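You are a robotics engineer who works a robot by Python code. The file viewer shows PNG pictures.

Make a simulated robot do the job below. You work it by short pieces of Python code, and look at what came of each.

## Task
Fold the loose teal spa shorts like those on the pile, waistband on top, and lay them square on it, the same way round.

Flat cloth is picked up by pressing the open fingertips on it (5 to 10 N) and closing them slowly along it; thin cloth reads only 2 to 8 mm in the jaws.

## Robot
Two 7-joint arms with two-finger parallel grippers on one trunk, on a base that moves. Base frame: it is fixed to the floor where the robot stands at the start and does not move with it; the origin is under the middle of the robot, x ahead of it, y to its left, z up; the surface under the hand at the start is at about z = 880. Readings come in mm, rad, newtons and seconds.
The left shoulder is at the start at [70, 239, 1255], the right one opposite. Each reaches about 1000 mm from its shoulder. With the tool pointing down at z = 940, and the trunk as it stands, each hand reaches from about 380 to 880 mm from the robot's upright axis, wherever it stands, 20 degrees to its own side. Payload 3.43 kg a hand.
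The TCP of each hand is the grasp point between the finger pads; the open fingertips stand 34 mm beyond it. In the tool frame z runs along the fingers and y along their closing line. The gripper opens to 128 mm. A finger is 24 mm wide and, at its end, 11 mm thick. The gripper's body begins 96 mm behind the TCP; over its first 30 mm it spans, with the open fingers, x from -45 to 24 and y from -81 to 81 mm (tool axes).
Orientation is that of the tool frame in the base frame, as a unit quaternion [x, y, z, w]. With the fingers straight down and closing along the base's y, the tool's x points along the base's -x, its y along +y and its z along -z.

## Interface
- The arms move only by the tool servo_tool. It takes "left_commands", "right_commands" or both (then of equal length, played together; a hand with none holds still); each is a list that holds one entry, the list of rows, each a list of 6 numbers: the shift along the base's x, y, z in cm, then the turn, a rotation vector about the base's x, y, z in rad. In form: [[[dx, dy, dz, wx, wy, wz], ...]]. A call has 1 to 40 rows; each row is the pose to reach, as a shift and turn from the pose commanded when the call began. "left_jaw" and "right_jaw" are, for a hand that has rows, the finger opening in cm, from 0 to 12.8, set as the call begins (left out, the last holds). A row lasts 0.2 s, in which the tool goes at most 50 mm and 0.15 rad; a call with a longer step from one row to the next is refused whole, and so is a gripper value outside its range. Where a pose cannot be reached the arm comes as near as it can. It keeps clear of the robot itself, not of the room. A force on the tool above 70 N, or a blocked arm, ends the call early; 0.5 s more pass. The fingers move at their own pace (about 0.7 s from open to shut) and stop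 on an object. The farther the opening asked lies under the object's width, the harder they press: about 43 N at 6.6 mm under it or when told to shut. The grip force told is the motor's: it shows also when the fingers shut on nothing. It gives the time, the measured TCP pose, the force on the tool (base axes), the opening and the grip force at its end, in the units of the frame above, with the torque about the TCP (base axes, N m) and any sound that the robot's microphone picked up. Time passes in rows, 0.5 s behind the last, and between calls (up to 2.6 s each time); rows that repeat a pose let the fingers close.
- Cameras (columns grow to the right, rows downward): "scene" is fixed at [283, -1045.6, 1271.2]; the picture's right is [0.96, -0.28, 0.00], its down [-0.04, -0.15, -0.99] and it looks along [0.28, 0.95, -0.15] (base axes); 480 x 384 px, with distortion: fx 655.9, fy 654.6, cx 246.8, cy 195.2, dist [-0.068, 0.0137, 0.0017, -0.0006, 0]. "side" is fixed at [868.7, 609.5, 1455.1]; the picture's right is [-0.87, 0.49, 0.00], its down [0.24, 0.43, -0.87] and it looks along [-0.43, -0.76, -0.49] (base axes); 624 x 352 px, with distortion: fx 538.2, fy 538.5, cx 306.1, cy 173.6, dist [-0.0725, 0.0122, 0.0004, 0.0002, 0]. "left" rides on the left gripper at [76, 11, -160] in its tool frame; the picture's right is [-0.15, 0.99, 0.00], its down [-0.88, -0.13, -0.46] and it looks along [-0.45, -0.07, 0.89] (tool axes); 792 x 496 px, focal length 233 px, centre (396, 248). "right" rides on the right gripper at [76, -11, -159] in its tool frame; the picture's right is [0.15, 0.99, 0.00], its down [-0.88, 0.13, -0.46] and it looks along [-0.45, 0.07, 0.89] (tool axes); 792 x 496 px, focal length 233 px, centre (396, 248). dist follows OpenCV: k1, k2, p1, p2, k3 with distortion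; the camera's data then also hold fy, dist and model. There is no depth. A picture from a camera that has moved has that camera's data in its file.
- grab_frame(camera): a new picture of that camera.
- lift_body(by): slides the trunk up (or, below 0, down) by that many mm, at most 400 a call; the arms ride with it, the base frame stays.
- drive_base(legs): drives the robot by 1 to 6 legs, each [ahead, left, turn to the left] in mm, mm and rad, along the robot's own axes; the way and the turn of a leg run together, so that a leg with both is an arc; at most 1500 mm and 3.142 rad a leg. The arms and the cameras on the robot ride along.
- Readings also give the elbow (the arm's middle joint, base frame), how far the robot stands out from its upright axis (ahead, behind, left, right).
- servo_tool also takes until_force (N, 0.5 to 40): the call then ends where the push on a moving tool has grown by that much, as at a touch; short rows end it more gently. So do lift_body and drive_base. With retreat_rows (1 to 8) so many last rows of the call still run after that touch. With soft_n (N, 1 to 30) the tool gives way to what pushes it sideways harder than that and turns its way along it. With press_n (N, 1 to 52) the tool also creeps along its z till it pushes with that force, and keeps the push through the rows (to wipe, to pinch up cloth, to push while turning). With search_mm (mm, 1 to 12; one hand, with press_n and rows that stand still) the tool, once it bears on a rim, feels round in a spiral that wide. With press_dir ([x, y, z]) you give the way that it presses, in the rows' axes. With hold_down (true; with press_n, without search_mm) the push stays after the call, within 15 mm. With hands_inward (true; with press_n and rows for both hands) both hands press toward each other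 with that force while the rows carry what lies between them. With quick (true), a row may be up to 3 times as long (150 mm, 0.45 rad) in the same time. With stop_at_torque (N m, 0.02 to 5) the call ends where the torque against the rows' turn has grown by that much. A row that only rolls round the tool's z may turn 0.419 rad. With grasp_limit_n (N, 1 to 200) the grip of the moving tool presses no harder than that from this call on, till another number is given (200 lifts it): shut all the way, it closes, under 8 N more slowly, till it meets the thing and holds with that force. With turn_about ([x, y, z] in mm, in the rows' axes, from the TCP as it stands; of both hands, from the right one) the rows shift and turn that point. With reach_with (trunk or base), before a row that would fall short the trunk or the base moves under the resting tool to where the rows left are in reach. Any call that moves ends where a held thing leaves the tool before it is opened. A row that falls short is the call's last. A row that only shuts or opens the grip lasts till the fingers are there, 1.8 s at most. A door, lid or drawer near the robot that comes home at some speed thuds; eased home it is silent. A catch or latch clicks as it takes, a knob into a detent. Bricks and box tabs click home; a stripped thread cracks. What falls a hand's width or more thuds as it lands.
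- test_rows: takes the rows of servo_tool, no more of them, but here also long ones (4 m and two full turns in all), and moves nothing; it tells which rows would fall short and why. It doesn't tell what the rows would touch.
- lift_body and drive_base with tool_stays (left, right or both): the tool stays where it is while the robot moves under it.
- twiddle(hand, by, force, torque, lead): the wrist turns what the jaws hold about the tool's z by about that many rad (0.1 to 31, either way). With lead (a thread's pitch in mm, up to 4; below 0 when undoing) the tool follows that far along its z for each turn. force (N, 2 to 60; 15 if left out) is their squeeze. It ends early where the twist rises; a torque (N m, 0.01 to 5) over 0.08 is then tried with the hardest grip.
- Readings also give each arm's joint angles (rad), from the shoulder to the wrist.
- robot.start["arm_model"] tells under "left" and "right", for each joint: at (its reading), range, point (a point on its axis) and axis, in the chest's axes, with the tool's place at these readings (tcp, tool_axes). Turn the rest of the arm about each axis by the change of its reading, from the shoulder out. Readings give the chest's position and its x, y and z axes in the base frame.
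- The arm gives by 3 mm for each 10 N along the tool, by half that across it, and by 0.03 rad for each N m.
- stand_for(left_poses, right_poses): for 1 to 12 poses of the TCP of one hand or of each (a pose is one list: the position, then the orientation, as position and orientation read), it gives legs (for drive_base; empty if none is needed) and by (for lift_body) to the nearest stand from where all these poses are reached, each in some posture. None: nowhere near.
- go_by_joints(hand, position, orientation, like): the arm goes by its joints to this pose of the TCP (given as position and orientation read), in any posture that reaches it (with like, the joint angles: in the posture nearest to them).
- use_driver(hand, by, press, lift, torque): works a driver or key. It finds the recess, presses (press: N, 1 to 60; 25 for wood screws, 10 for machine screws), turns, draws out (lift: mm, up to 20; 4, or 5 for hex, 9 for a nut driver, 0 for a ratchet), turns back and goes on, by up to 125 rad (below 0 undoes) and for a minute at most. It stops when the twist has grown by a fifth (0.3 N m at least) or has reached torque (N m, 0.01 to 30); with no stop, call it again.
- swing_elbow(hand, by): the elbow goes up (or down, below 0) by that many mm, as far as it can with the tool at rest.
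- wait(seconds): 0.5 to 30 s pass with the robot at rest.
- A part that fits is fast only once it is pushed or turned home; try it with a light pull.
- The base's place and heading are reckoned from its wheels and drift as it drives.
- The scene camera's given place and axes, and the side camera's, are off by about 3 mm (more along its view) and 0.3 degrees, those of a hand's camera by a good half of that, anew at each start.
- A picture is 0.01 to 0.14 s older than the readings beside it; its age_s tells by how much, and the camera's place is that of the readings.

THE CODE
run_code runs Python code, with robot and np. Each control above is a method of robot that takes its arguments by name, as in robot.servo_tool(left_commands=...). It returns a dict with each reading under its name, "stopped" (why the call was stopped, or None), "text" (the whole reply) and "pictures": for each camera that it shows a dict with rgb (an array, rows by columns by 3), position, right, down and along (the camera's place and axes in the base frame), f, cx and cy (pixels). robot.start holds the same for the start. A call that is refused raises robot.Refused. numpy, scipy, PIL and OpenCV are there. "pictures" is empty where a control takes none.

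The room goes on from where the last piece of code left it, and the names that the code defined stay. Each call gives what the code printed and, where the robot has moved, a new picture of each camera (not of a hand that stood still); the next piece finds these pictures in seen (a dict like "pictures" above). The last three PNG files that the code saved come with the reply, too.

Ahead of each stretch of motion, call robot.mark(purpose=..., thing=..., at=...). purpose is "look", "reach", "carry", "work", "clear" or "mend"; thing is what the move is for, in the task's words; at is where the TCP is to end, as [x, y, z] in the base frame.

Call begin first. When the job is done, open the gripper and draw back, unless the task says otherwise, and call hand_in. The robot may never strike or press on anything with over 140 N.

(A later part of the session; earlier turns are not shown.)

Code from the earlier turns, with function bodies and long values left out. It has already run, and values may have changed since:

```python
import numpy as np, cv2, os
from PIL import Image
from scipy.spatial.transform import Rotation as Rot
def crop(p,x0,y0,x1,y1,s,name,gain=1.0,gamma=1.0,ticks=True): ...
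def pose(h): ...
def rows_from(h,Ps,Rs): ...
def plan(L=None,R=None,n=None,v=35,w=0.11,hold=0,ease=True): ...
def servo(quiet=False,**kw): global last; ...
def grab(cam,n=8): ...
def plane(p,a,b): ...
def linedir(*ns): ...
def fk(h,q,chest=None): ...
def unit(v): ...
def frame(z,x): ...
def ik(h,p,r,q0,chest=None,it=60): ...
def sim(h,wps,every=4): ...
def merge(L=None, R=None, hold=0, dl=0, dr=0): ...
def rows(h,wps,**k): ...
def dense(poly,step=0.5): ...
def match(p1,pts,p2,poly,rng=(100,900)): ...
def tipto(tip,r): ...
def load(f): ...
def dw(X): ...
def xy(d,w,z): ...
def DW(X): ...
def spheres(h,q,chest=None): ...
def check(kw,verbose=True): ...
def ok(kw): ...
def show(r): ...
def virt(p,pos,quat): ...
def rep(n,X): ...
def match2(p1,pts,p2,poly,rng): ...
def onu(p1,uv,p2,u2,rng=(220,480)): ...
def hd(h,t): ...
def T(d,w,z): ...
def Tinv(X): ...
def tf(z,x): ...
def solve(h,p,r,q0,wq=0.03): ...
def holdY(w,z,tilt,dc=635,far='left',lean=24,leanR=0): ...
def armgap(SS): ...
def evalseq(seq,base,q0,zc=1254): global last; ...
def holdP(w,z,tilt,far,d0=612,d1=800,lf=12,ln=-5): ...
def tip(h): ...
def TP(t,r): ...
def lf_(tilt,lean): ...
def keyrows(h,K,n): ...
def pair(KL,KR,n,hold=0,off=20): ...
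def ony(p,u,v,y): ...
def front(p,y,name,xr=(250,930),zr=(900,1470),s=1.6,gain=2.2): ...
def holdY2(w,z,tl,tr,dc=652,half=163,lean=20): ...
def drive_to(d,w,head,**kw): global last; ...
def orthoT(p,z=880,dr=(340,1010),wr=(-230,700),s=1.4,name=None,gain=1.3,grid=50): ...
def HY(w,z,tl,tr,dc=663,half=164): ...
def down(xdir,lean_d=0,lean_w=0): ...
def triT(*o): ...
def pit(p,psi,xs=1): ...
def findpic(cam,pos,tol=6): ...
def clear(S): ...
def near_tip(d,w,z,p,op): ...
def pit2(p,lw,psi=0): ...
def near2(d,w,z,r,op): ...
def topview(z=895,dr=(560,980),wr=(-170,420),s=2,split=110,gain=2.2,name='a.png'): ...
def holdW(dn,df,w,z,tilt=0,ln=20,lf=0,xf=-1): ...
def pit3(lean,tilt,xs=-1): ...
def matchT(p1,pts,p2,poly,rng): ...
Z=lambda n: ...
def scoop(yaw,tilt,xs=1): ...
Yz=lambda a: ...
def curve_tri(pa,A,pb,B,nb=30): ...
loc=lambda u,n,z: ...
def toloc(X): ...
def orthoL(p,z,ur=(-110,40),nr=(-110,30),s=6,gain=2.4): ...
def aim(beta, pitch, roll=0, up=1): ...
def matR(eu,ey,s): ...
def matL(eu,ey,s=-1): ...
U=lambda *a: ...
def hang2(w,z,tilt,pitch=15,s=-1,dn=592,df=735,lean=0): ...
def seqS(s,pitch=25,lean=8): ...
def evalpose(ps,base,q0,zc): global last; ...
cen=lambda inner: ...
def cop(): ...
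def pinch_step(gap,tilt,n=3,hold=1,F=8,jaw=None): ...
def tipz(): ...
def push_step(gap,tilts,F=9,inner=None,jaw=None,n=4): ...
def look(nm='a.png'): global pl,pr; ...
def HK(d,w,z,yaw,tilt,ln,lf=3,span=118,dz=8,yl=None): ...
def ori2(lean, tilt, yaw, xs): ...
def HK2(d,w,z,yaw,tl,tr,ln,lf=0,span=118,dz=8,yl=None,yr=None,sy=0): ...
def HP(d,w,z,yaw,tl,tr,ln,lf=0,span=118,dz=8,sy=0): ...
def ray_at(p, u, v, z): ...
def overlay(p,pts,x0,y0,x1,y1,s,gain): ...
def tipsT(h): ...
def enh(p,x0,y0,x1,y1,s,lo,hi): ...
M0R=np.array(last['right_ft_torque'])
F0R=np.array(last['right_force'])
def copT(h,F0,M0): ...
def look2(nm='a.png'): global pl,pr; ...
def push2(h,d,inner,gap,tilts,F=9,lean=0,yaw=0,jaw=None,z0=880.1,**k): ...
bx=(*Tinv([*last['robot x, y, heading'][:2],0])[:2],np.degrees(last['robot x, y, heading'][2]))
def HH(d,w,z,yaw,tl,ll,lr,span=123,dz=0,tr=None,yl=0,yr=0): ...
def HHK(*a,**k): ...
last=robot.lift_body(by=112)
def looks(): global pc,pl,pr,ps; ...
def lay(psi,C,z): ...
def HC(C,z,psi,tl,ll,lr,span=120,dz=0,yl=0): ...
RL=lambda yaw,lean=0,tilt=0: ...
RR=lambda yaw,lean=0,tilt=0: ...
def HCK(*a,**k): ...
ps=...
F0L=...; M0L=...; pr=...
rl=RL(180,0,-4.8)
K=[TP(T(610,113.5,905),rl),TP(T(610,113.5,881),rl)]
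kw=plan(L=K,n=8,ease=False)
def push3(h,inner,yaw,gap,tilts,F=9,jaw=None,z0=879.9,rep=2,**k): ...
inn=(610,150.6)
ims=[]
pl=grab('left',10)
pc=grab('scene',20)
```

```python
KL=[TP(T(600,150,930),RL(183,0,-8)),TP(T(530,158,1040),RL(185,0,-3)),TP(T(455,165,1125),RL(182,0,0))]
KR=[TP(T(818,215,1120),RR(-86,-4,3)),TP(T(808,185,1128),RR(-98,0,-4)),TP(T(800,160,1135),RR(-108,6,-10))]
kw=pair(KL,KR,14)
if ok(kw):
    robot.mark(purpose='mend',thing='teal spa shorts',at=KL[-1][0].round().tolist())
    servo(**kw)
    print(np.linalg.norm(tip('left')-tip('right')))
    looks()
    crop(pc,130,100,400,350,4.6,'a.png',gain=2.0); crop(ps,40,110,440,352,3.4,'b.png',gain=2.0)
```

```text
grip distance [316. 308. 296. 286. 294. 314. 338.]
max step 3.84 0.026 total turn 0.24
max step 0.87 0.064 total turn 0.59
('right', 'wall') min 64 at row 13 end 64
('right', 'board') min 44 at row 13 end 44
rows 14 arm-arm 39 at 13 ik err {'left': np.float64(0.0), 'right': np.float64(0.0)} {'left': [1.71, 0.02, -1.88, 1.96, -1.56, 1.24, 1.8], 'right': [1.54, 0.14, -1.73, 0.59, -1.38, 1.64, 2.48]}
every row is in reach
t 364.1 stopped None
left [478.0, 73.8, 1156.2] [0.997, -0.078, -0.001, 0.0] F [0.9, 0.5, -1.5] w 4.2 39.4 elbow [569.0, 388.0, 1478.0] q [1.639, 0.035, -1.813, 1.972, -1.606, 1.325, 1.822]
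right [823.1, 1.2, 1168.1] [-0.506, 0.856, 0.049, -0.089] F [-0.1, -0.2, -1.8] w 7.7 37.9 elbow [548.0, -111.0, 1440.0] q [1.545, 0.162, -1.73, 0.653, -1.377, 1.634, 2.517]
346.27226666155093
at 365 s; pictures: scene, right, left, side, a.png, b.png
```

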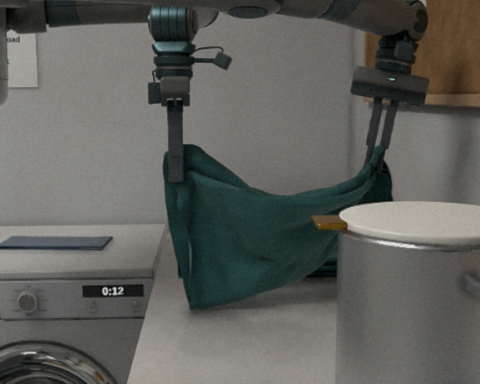

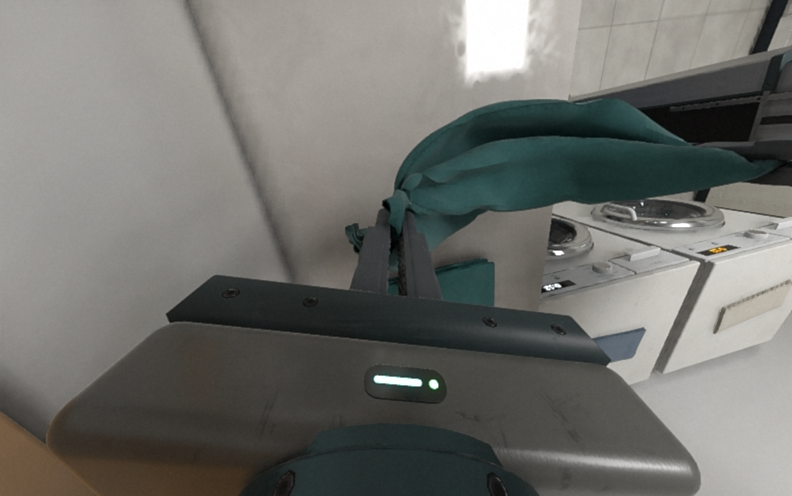

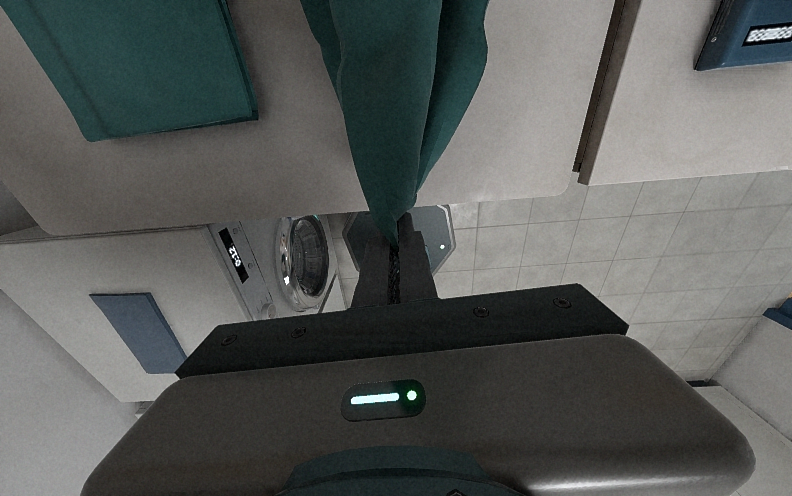

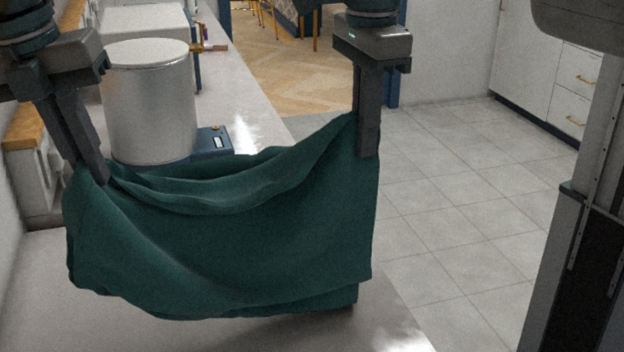

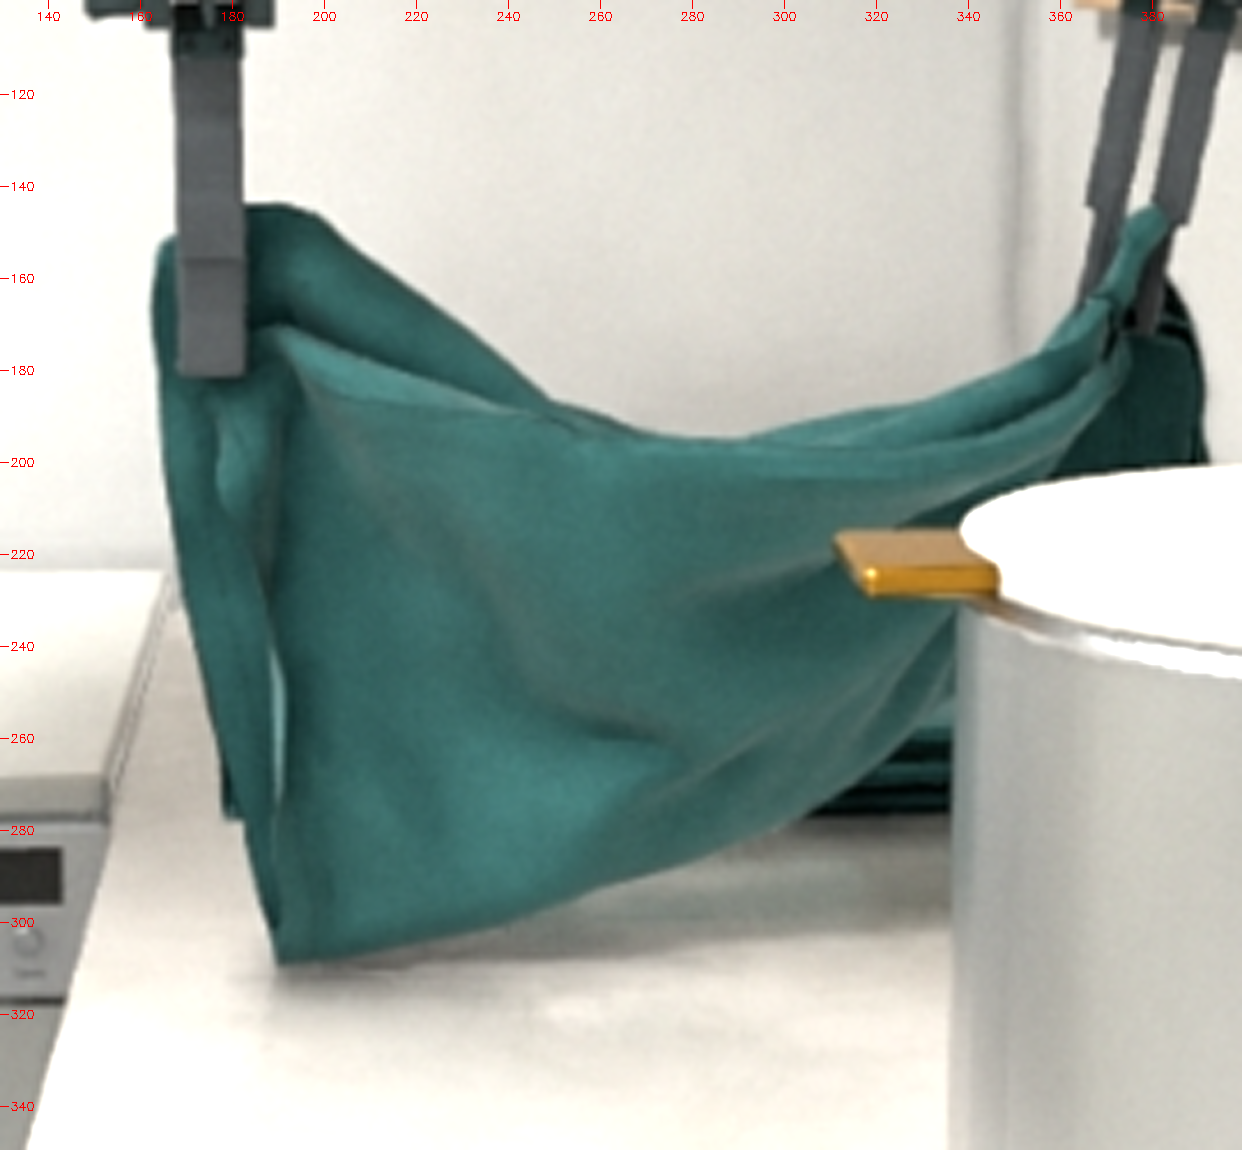

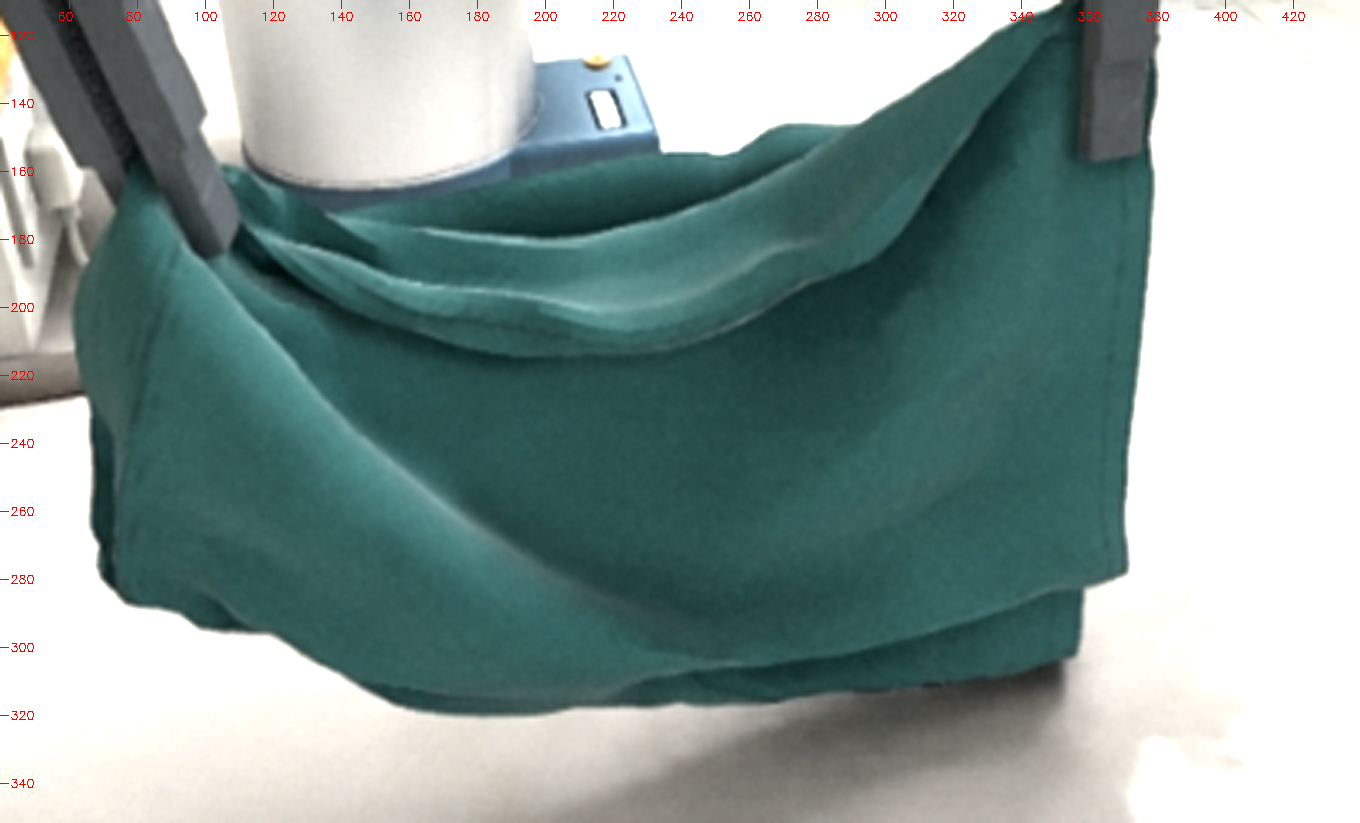

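```python
q0={h:last[h+'_joint angles'] for h in('left','right')}
print(triT((pc,190,309),(ps,357,303)),triT((pc,178,277),(ps,371,278)))
for zc_ in(1455,1343,1280):
    print('trunk',zc_)
    for l,r in(((425,70),(785,95)),((420,30),(790,40))):
        e=evalpose({'left':(T(*l,892),RL(180,0,0)),'right':(T(*r,893),RR(-95,0,0))},bx,q0,zc_); print(' lay end',l,r,np.round(e[:4]),e[4]['left'].round(2),e[4]['right'].round(2))
    for l,r in(((435,235),(825,225)),((435,200),(830,170))):
      for yl,yr in((180,0),(0,0),(180,180)):
        qq={'left':np.array(q0['left']),'right':np.array(q0['right'])}; qq['left'][6]=1.5 if yl==180 else -1.6; qq['right'][6]=1.0 if yr==0 else -2.1
        e=evalpose({'left':(T(*l,886),RL(yl,0,13 if yl==180 else -13)),'right':(T(*r,886),RR(yr,0,-13 if yr==0 else 13))},bx,qq,zc_); print(' grips',l,r,yl,yr,np.round(e[:4]),e[4]['left'].round(2),e[4]['right'].round(2))
    for yl,yr in((90,-90),(-90,90)):
        qq={'left':np.array(q0['left']),'right':np.array(q0['right'])}; qq['left'][6]=0 if yl==90 else -2.9; qq['right'][6]=2.5 if yr==-90 else -0.6
        for d_,z_ in((830,1200),(610,935)):
            e=evalpose({'left':(T(d_+20,540,z_),RL(yl,0,0)),'right':(T(d_,130,z_),RR(yr,0,0))},bx,qq,zc_); print(' precursor',d_,yl,yr,np.round(e[:4]),e[4]['left'].round(2),e[4]['right'].round(2))
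```

```text
(array([474.2, 201.7, 879.8]), [7.2, 7.2]) (array([456.4, 214.9, 936.8]), [3.4, 3.4])
trunk 1455
 lay end (425, 70) (785, 95) [  0. 111.  94. 171.] [ 1.24 -0.25 -2.08  1.53 -1.9   1.15  1.77] [ 1.24  0.33 -1.8   0.83 -1.58  1.11  2.36]
 lay end (420, 30) (790, 40) [  0. 106.  89. 179.] [ 1.22 -0.33 -2.08  1.43 -1.86  1.15  1.75] [ 1.23  0.41 -1.8   0.85 -1.57  1.1   2.29]
 grips (435, 235) (825, 225) 180 0 [ 52.  92.  91. 179.] [ 1.18  0.31 -1.99  1.88 -2.13  0.98  1.6 ] [ 1.19 -0.17 -1.86  0.17 -1.64  1.2   0.6 ]
 grips (435, 235) (825, 225) 0 0 [ 52.  92.  91. 209.] [ 1.18  0.31 -2.    1.88 -2.13  0.98 -1.54] [ 1.19 -0.17 -1.86  0.17 -1.64  1.2   0.6 ]
 grips (435, 235) (825, 225) 180 180 [ 52.  93.  91. 131.] [ 1.18  0.31 -1.99  1.88 -2.13  0.98  1.6 ] [ 1.18 -0.17 -1.77  0.17 -1.73  1.21 -2.54]
 grips (435, 200) (830, 170) 180 0 [ 37.  76.  85. 195.] [ 1.17  0.23 -1.99  1.84 -2.13  1.    1.64] [ 1.18 -0.11 -1.78  0.17 -1.7   1.21  0.54]
 grips (435, 200) (830, 170) 0 0 [ 37.  76.  85. 227.] [ 1.17  0.23 -2.    1.84 -2.13  0.99 -1.5 ] [ 1.18 -0.11 -1.78  0.17 -1.7   1.21  0.54]
 grips (435, 200) (830, 170) 180 180 [ 37. 102.  85. 149.] [ 1.17  0.23 -1.99  1.84 -2.13  1.    1.64] [ 1.18 -0.11 -1.8   0.17 -1.68  1.21 -2.61]
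 precursor 830 90 -90 [ 30.  47. 250. 237.] [ 1.59  0.04 -1.61  0.17 -1.54  1.53 -1.6 ] [ 1.64  0.33 -1.7   0.91 -1.45  1.53  2.3 ]
 precursor 610 90 -90 [  0. 121. 254. 241.] [ 1.38  0.57 -1.96  1.38 -1.65  1.06 -0.86] [ 1.25  0.55 -1.8   1.68 -1.9   1.22  2.94]
 precursor 830 -90 90 [245.  47. 252. 236.] [ 1.98  0.34 -2.52  1.63 -2.05  0.58 -2.95] [ 1.64  0.33 -1.7   0.91 -1.45  1.53 -0.84]
 precursor 610 -90 90 [120. 103. 219. 206.] [ 1.63  0.46 -2.52  1.77 -2.24  0.67 -2.95] [ 1.26  0.55 -1.81  1.68 -1.9   1.22 -0.2 ]
trunk 1343
 lay end (425, 70) (785, 95) [  0. 111.  77. 171.] [ 1.43 -0.22 -1.95  1.71 -1.76  1.25  1.83] [ 1.39  0.44 -1.78  1.09 -1.58  1.25  2.49]
 lay end (420, 30) (790, 40) [  0. 104.  65. 179.] [ 1.42 -0.31 -1.94  1.62 -1.74  1.25  1.82] [ 1.39  0.52 -1.77  1.11 -1.58  1.25  2.41]
 grips (435, 235) (825, 225) 180 0 [ 18.  65.  59. 205.] [ 1.35  0.35 -1.91  2.08 -1.99  1.1   1.67] [ 1.33 -0.19 -1.84  0.17 -1.59  1.39  0.57]
 grips (435, 235) (825, 225) 0 0 [ 18.  65.  59. 237.] [ 1.35  0.34 -1.92  2.08 -1.98  1.09 -1.47] [ 1.33 -0.19 -1.84  0.17 -1.59  1.39  0.57]
 grips (435, 235) (825, 225) 180 180 [ 18.  76.  59. 156.] [ 1.35  0.35 -1.91  2.08 -1.99  1.1   1.67] [ 1.33 -0.19 -1.85  0.17 -1.59  1.39 -2.57]
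 grips (435, 200) (830, 170) 180 0 [  3.  48.  57. 223.] [ 1.34  0.26 -1.9   2.04 -1.98  1.11  1.71] [ 1.33 -0.12 -1.88  0.17 -1.55  1.39  0.5 ]
 grips (435, 200) (830, 170) 0 0 [  3.  48.  57. 257.] [ 1.35  0.26 -1.91  2.04 -1.98  1.1  -1.42] [ 1.33 -0.12 -1.88  0.17 -1.55  1.39  0.5 ]
 grips (435, 200) (830, 170) 180 180 [  3.  90.  57. 174.] [ 1.34  0.26 -1.9   2.04 -1.98  1.11  1.71] [ 1.33 -0.12 -1.88  0.17 -1.55  1.39 -2.64]
 precursor 830 90 -90 [ 39.  47. 251. 238.] [ 1.73  0.04 -1.57  0.17 -1.55  1.66 -1.59] [ 1.78  0.29 -1.67  0.82 -1.4   1.68  2.26]
 precursor 610 90 -90 [  0. 100. 254. 241.] [ 1.54  0.65 -1.9   1.54 -1.59  1.22 -0.83] [ 1.29  0.62 -1.57  1.83 -1.83  1.48  2.95]
 precursor 830 -90 90 [273.  47. 255. 240.] [ 2.15  0.35 -2.52  1.71 -1.96  0.61 -2.95] [ 1.78  0.29 -1.67  0.82 -1.4   1.68 -0.88]
 precursor 610 -90 90 [137.  96. 206. 193.] [ 1.85  0.47 -2.52  1.95 -2.11  0.76 -2.95] [ 1.42  0.61 -1.75  1.83 -1.76  1.35 -0.16]
trunk 1280
 lay end (425, 70) (785, 95) [  0. 111.  59. 171.] [ 1.53 -0.21 -1.87  1.78 -1.67  1.3   1.85] [ 1.48  0.47 -1.75  1.17 -1.56  1.34  2.52]
 lay end (420, 30) (790, 40) [  0.  87.  45. 179.] [ 1.52 -0.3  -1.86  1.68 -1.65  1.31  1.84] [ 1.48  0.56 -1.75  1.18 -1.55  1.33  2.44]
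 grips (435, 235) (825, 225) 180 0 [  6.  55.  48. 215.] [ 1.45  0.36 -1.85  2.16 -1.87  1.14  1.7 ] [ 1.41 -0.19 -1.86  0.17 -1.54  1.48  0.55]
 grips (435, 235) (825, 225) 0 0 [  6.  55.  48. 249.] [ 1.46  0.35 -1.85  2.16 -1.87  1.14 -1.44] [ 1.41 -0.19 -1.86  0.17 -1.54  1.48  0.55]
 grips (435, 235) (825, 225) 180 180 [  6.  71.  48. 166.] [ 1.45  0.36 -1.85  2.16 -1.87  1.14  1.7 ] [ 1.41 -0.19 -1.86  0.17 -1.54  1.48 -2.59]
 grips (435, 200) (830, 170) 180 0 [  0.  45. 102. 225.] [ 1.45  0.27 -1.84  2.11 -1.87  1.15  1.74] [ 1.45  0.01 -1.86  0.5  -1.55  1.47  0.67]
 grips (435, 200) (830, 170) 0 0 [  0.  45. 103. 260.] [ 1.45  0.27 -1.84  2.11 -1.87  1.15 -1.4 ] [ 1.45  0.01 -1.86  0.5  -1.55  1.47  0.67]
 grips (435, 200) (830, 170) 180 180 [  0.  87. 102. 177.] [ 1.45  0.27 -1.84  2.11 -1.87  1.15  1.74] [ 1.45  0.01 -1.86  0.5  -1.55  1.47 -2.47]
 precursor 830 90 -90 [ 51.  47. 251. 238.] [ 1.8   0.04 -1.55  0.17 -1.57  1.72 -1.59] [ 1.85  0.24 -1.66  0.7  -1.37  1.77  2.19]
 precursor 610 90 -90 [  0.  72. 254. 241.] [ 1.62  0.67 -1.86  1.59 -1.54  1.32 -0.82] [ 1.28  0.62 -1.38  1.88 -1.79  1.66  2.95]
 precursor 830 -90 90 [291.  47. 261. 244.] [ 2.24  0.34 -2.52  1.73 -1.91  0.62 -2.95] [ 1.85  0.24 -1.66  0.7  -1.37  1.77 -0.95]
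 precursor 610 -90 90 [150.  91. 200. 187.] [ 1.97  0.47 -2.52  2.03 -2.03  0.79 -2.95] [ 1.52  0.62 -1.71  1.87 -1.66  1.42 -0.15]
at 365 s; pictures: none, as the robot has not moved
```

```python
KL=[TP(T(442,282,1137),RL(178,0,0)),TP(T(437,203,1032),RL(178,0,0)),TP(T(431,108,938),RL(178,0,4)),TP(T(428,46,896),RL(178,0,8))]
KR=[TP(T(790,203,1100),RR(-104,3,-4)),TP(T(786,160,1015),RR(-100,0,-2)),TP(T(782,88,932),RR(-97,0,0)),TP(T(780,44,896),RR(-95,0,0))]
kw=pair(KL,KR,22)
if ok(kw):
    robot.mark(purpose='mend',thing='teal spa shorts',at=KL[-1][0].round().tolist())
    servo(**kw)
    looks()
    crop(ps,100,170,440,352,4,'a.png',gain=1.9)
    orthoT(ps,z=886,dr=(370,900),wr=(-40,340),s=2.4,gain=1.9,grid=50,name='b.png')
    crop(pc,130,250,345,370,6,'c.png',gain=2.0)
```

```text
grip distance [349. 353. 358. 359. 355. 353. 352. 352. 352. 352. 352.]
max step 3.75 0.015 total turn 0.16
max step 2.62 0.026 total turn 0.3
('right', 'wall') min 69 at row 0 end 116
('right', 'board') min 49 at row 0 end 128
rows 22 arm-arm 63 at 0 ik err {'left': np.float64(0.0), 'right': np.float64(0.0)} {'left': [1.2, -0.18, -2.01, 1.56, -1.98, 1.08, 1.72], 'right': [1.25, 0.44, -1.82, 0.94, -1.59, 1.09, 2.36]}
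every row is in reach
t 370.0 stopped None
left [429.5, -34.1, 930.1] [0.991, -0.115, -0.008, 0.069] F [0.6, 1.0, 0.3] w 4.2 39.7 elbow [519.0, 302.0, 1288.0] q [1.19, -0.176, -2.002, 1.578, -1.998, 1.101, 1.726]
right [772.4, -110.0, 930.5] [-0.599, 0.801, -0.002, -0.001] F [0.6, 1.0, 2.3] w 7.7 38.0 elbow [492.0, -230.0, 1324.0] q [1.255, 0.452, -1.812, 0.977, -1.614, 1.1, 2.388]
at 370 s; pictures: scene, right, left, side, a.png, b.png, c.png
```

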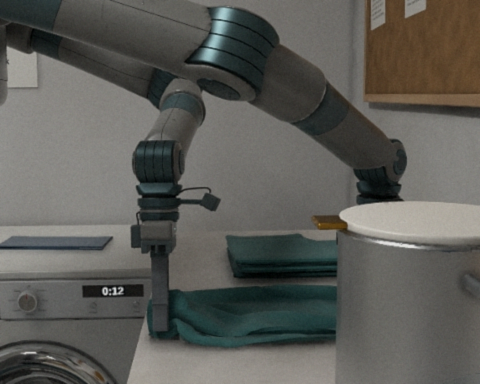

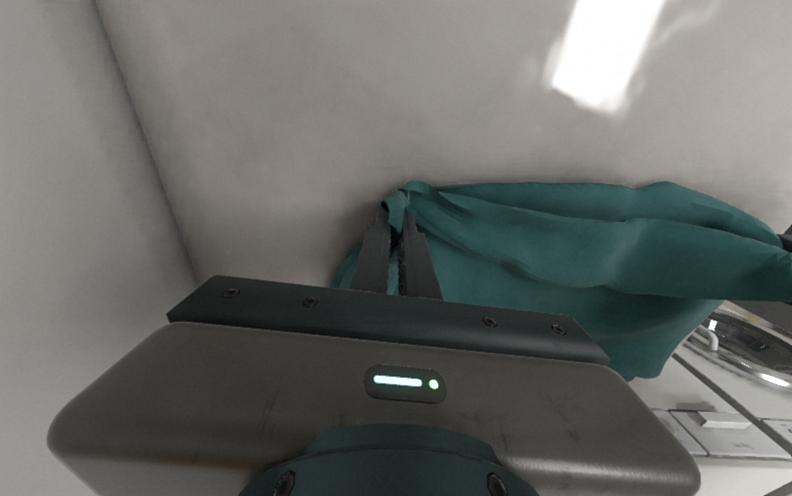

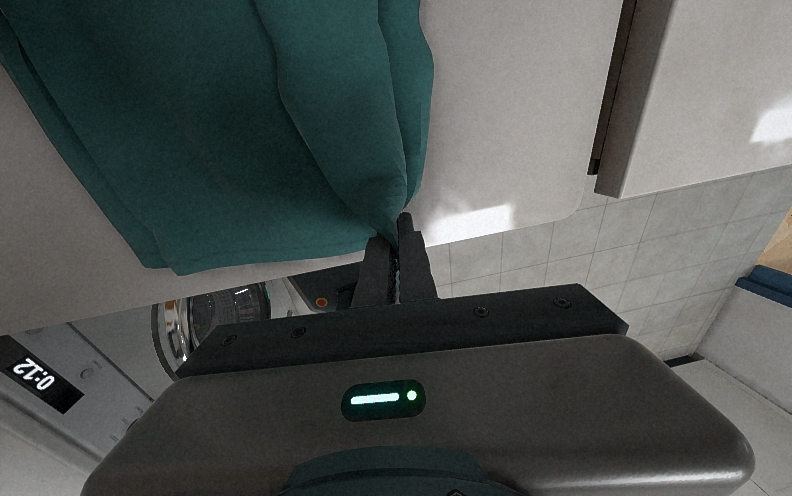

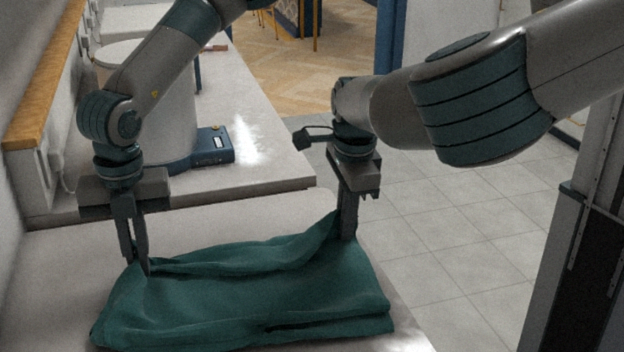

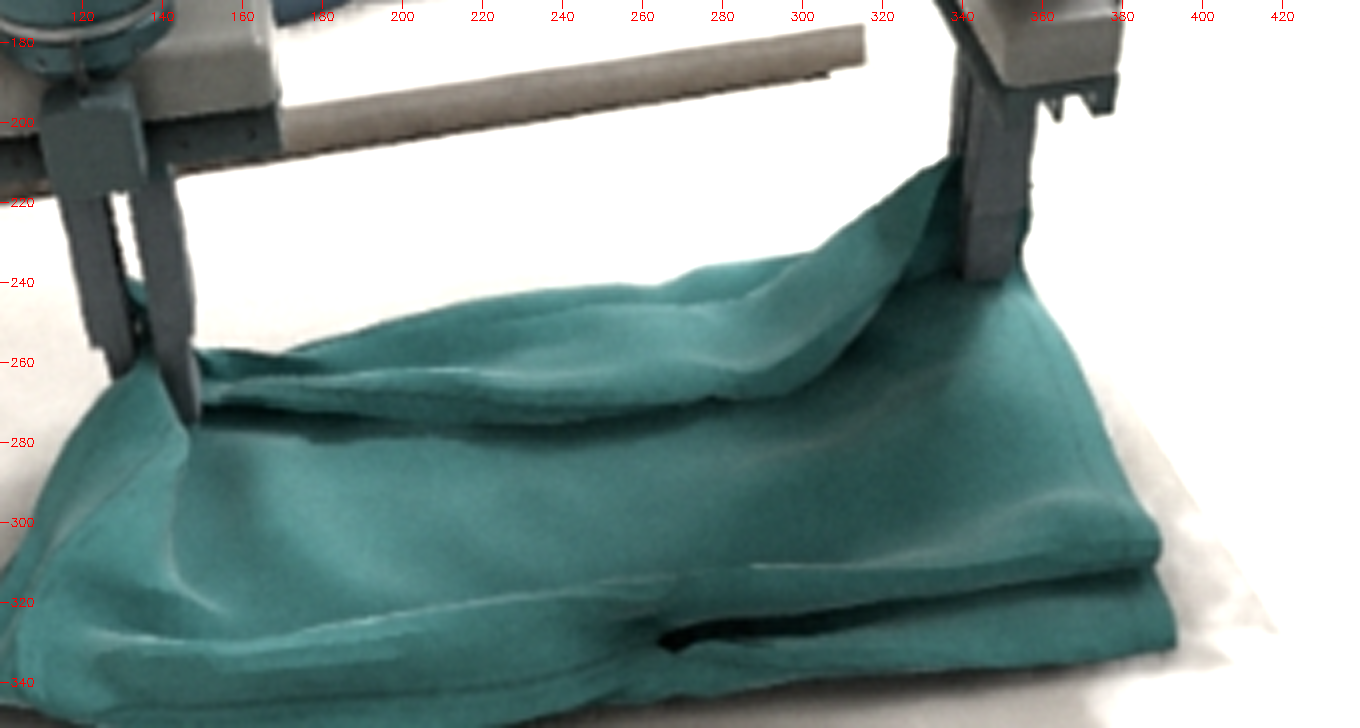

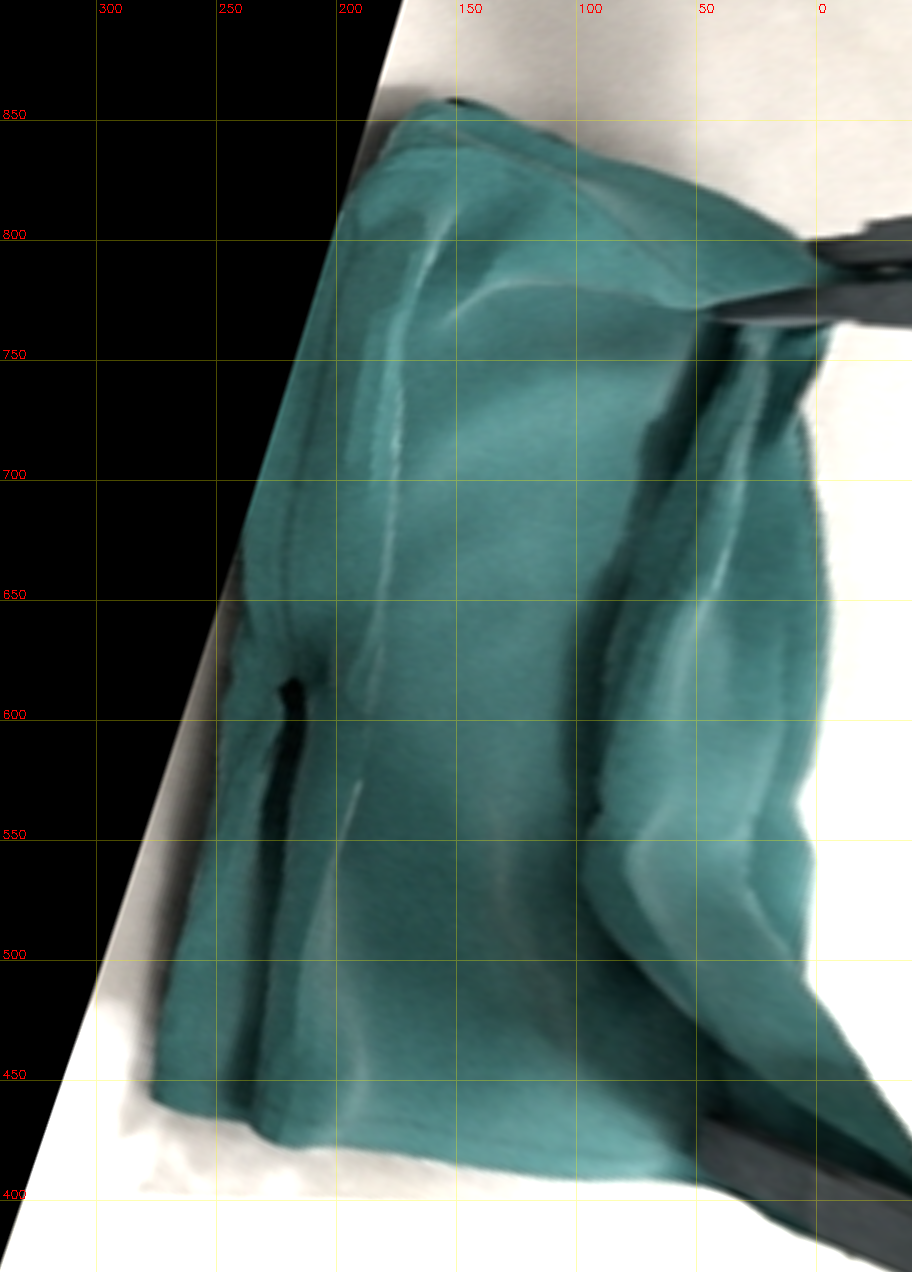

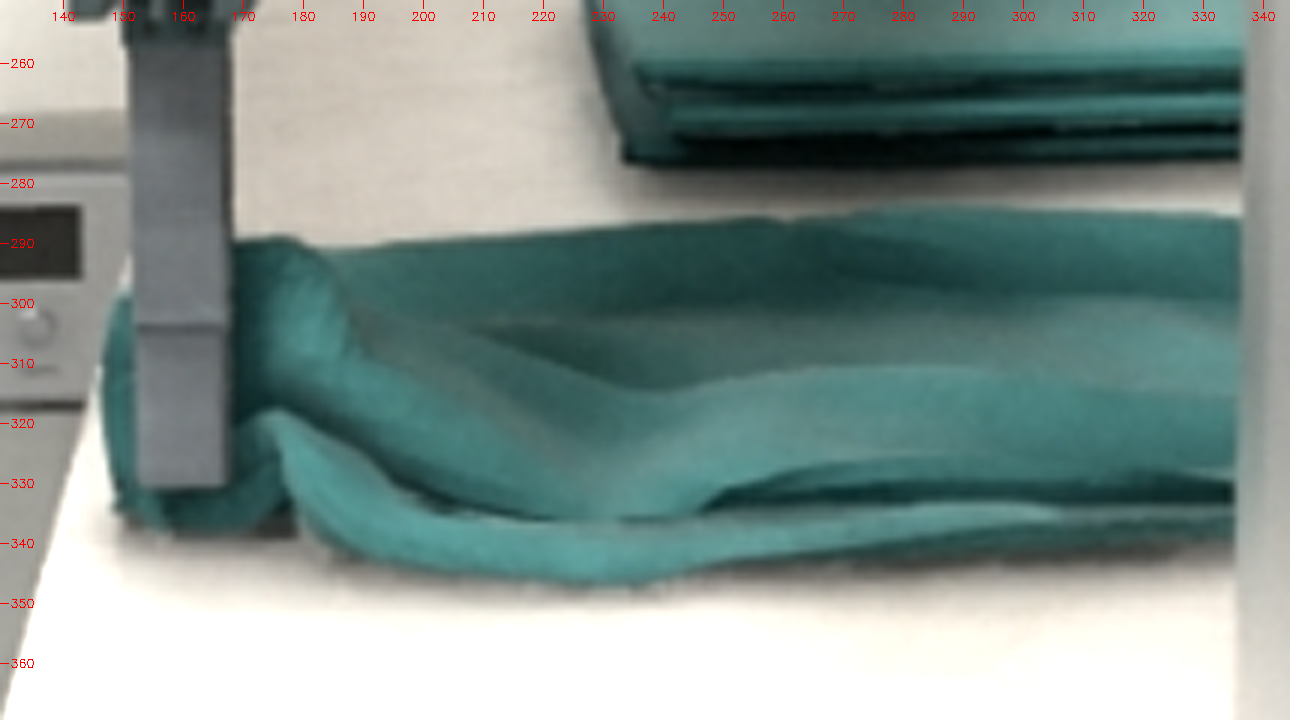

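```python
KL=[TP(T(428,40,905),RL(178,0,6)),TP(T(430,48,965),RL(178,0,3)),TP(T(438,130,985),RL(179,0,2)),TP(T(447,214,945),RL(180,0,1))]
KR=[TP(T(808,41,894),RR(-95,0,0)),TP(T(828,40,898),RR(-95,0,0)),TP(T(832,50,945),RR(-85,0,0)),TP(T(826,110,975),RR(-50,2,-1)),TP(T(818,168,958),RR(-17,4,-3))]
a,_,_=keyrows('left',KL,18); b,_,_=keyrows('right',KR,20)
kw=merge(a,b,dl=2)
if ok(kw):
    robot.mark(purpose='reach',thing='centre fold of the teal spa shorts',at=KL[-1][0].round().tolist())
    servo(**kw,left_jaw=5.0,right_jaw=5.5)
    looks()
    crop(pl,270,100,520,310,5.5,'a.png',gain=2.1)
    crop(pr,290,110,560,310,5,'b.png',gain=2.2)
    orthoT(ps,z=886,dr=(370,900),wr=(-80,340),s=2.2,gain=1.9,grid=50,name='c.png')
```

```text
('right', 'wall') min 66 at row 10 end 71
('right', 'board') min 65 at row 11 end 78
rows 20 arm-arm 44 at 9 ik err {'left': np.float64(0.0), 'right': np.float64(0.0)} {'left': [1.35, 0.13, -2.01, 1.88, -1.96, 1.19, 1.72], 'right': [1.33, 0.14, -1.81, 0.69, -1.61, 1.22, 1.05]}
every row is in reach
Traceback (most recent call last):
  File "code182", line 7, in <module>
    servo(**kw,left_jaw=5.0,right_jaw=5.5)
    ~~~~~^^^^^^^^^^^^^^^^^^^^^^^^^^^^^^^^^
  File "code5", line 37, in servo
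    last=robot.servo_tool(**kw)
Refused: row 13 steps farther than a row can; nothing moved
at 370 s; pictures: scene, side
```

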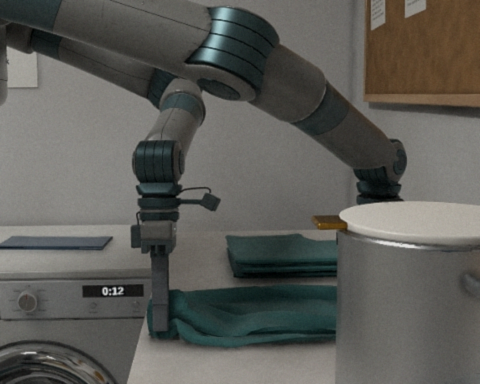

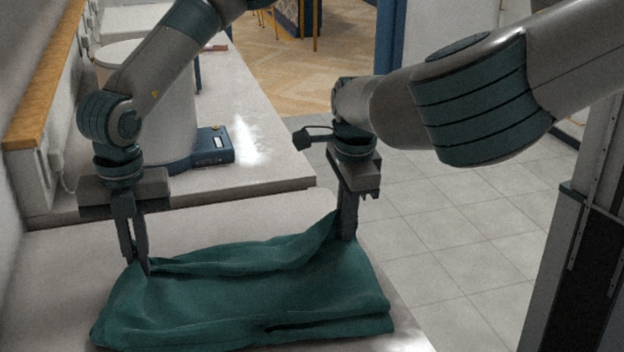

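```python
KL=[TP(T(428,42,905),RL(178,0,6)),TP(T(430,55,962),RL(178,0,3)),TP(T(438,140,975),RL(179,0,2)),TP(T(447,214,945),RL(180,0,1))]
KR=[TP(T(808,41,894),RR(-95,0,0)),TP(T(828,40,898),RR(-95,0,0)),TP(T(832,50,945),RR(-80,0,0)),TP(T(826,110,975),RR(-49,2,-1)),TP(T(818,168,958),RR(-17,4,-3))]
a,_,_=keyrows('left',KL,17); b,_,_=keyrows('right',KR,23)
kw=merge(a,b,dl=1)
if ok(kw):
    robot.mark(purpose='reach',thing='centre fold of the teal spa shorts',at=KL[-1][0].round().tolist())
    servo(**kw,left_jaw=5.0,right_jaw=5.5)
    looks()
    crop(pl,270,100,520,310,5.5,'a.png',gain=2.1)
    crop(pr,290,110,560,310,5,'b.png',gain=2.2)
    orthoT(ps,z=886,dr=(370,900),wr=(-80,340),s=2.2,gain=1.9,grid=50,name='c.png')
```

```text
('right', 'wall') min 67 at row 10 end 71
('right', 'board') min 65 at row 13 end 78
rows 23 arm-arm 30 at 9 ik err {'left': np.float64(0.0), 'right': np.float64(0.0)} {'left': [1.35, 0.13, -2.02, 1.88, -1.95, 1.19, 1.72], 'right': [1.33, 0.14, -1.81, 0.69, -1.61, 1.22, 1.05]}
every row is in reach
t 375.8 stopped None
left [480.3, 123.0, 978.6] [0.995, -0.102, 0.0, 0.01] F [0.0, 0.1, 0.3] w 50.2 0.0 elbow [557.0, 429.0, 1348.0] q [1.347, 0.124, -2.019, 1.895, -1.965, 1.19, 1.737]
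right [835.2, 6.9, 991.4] [0.969, -0.243, 0.026, 0.033] F [0.5, -0.5, 0.2] w 55.4 0.1 elbow [534.0, -110.0, 1347.0] q [1.33, 0.161, -1.803, 0.724, -1.623, 1.222, 1.068]
at 376 s; pictures: scene, right, left, side, a.png, b.png, c.png
```

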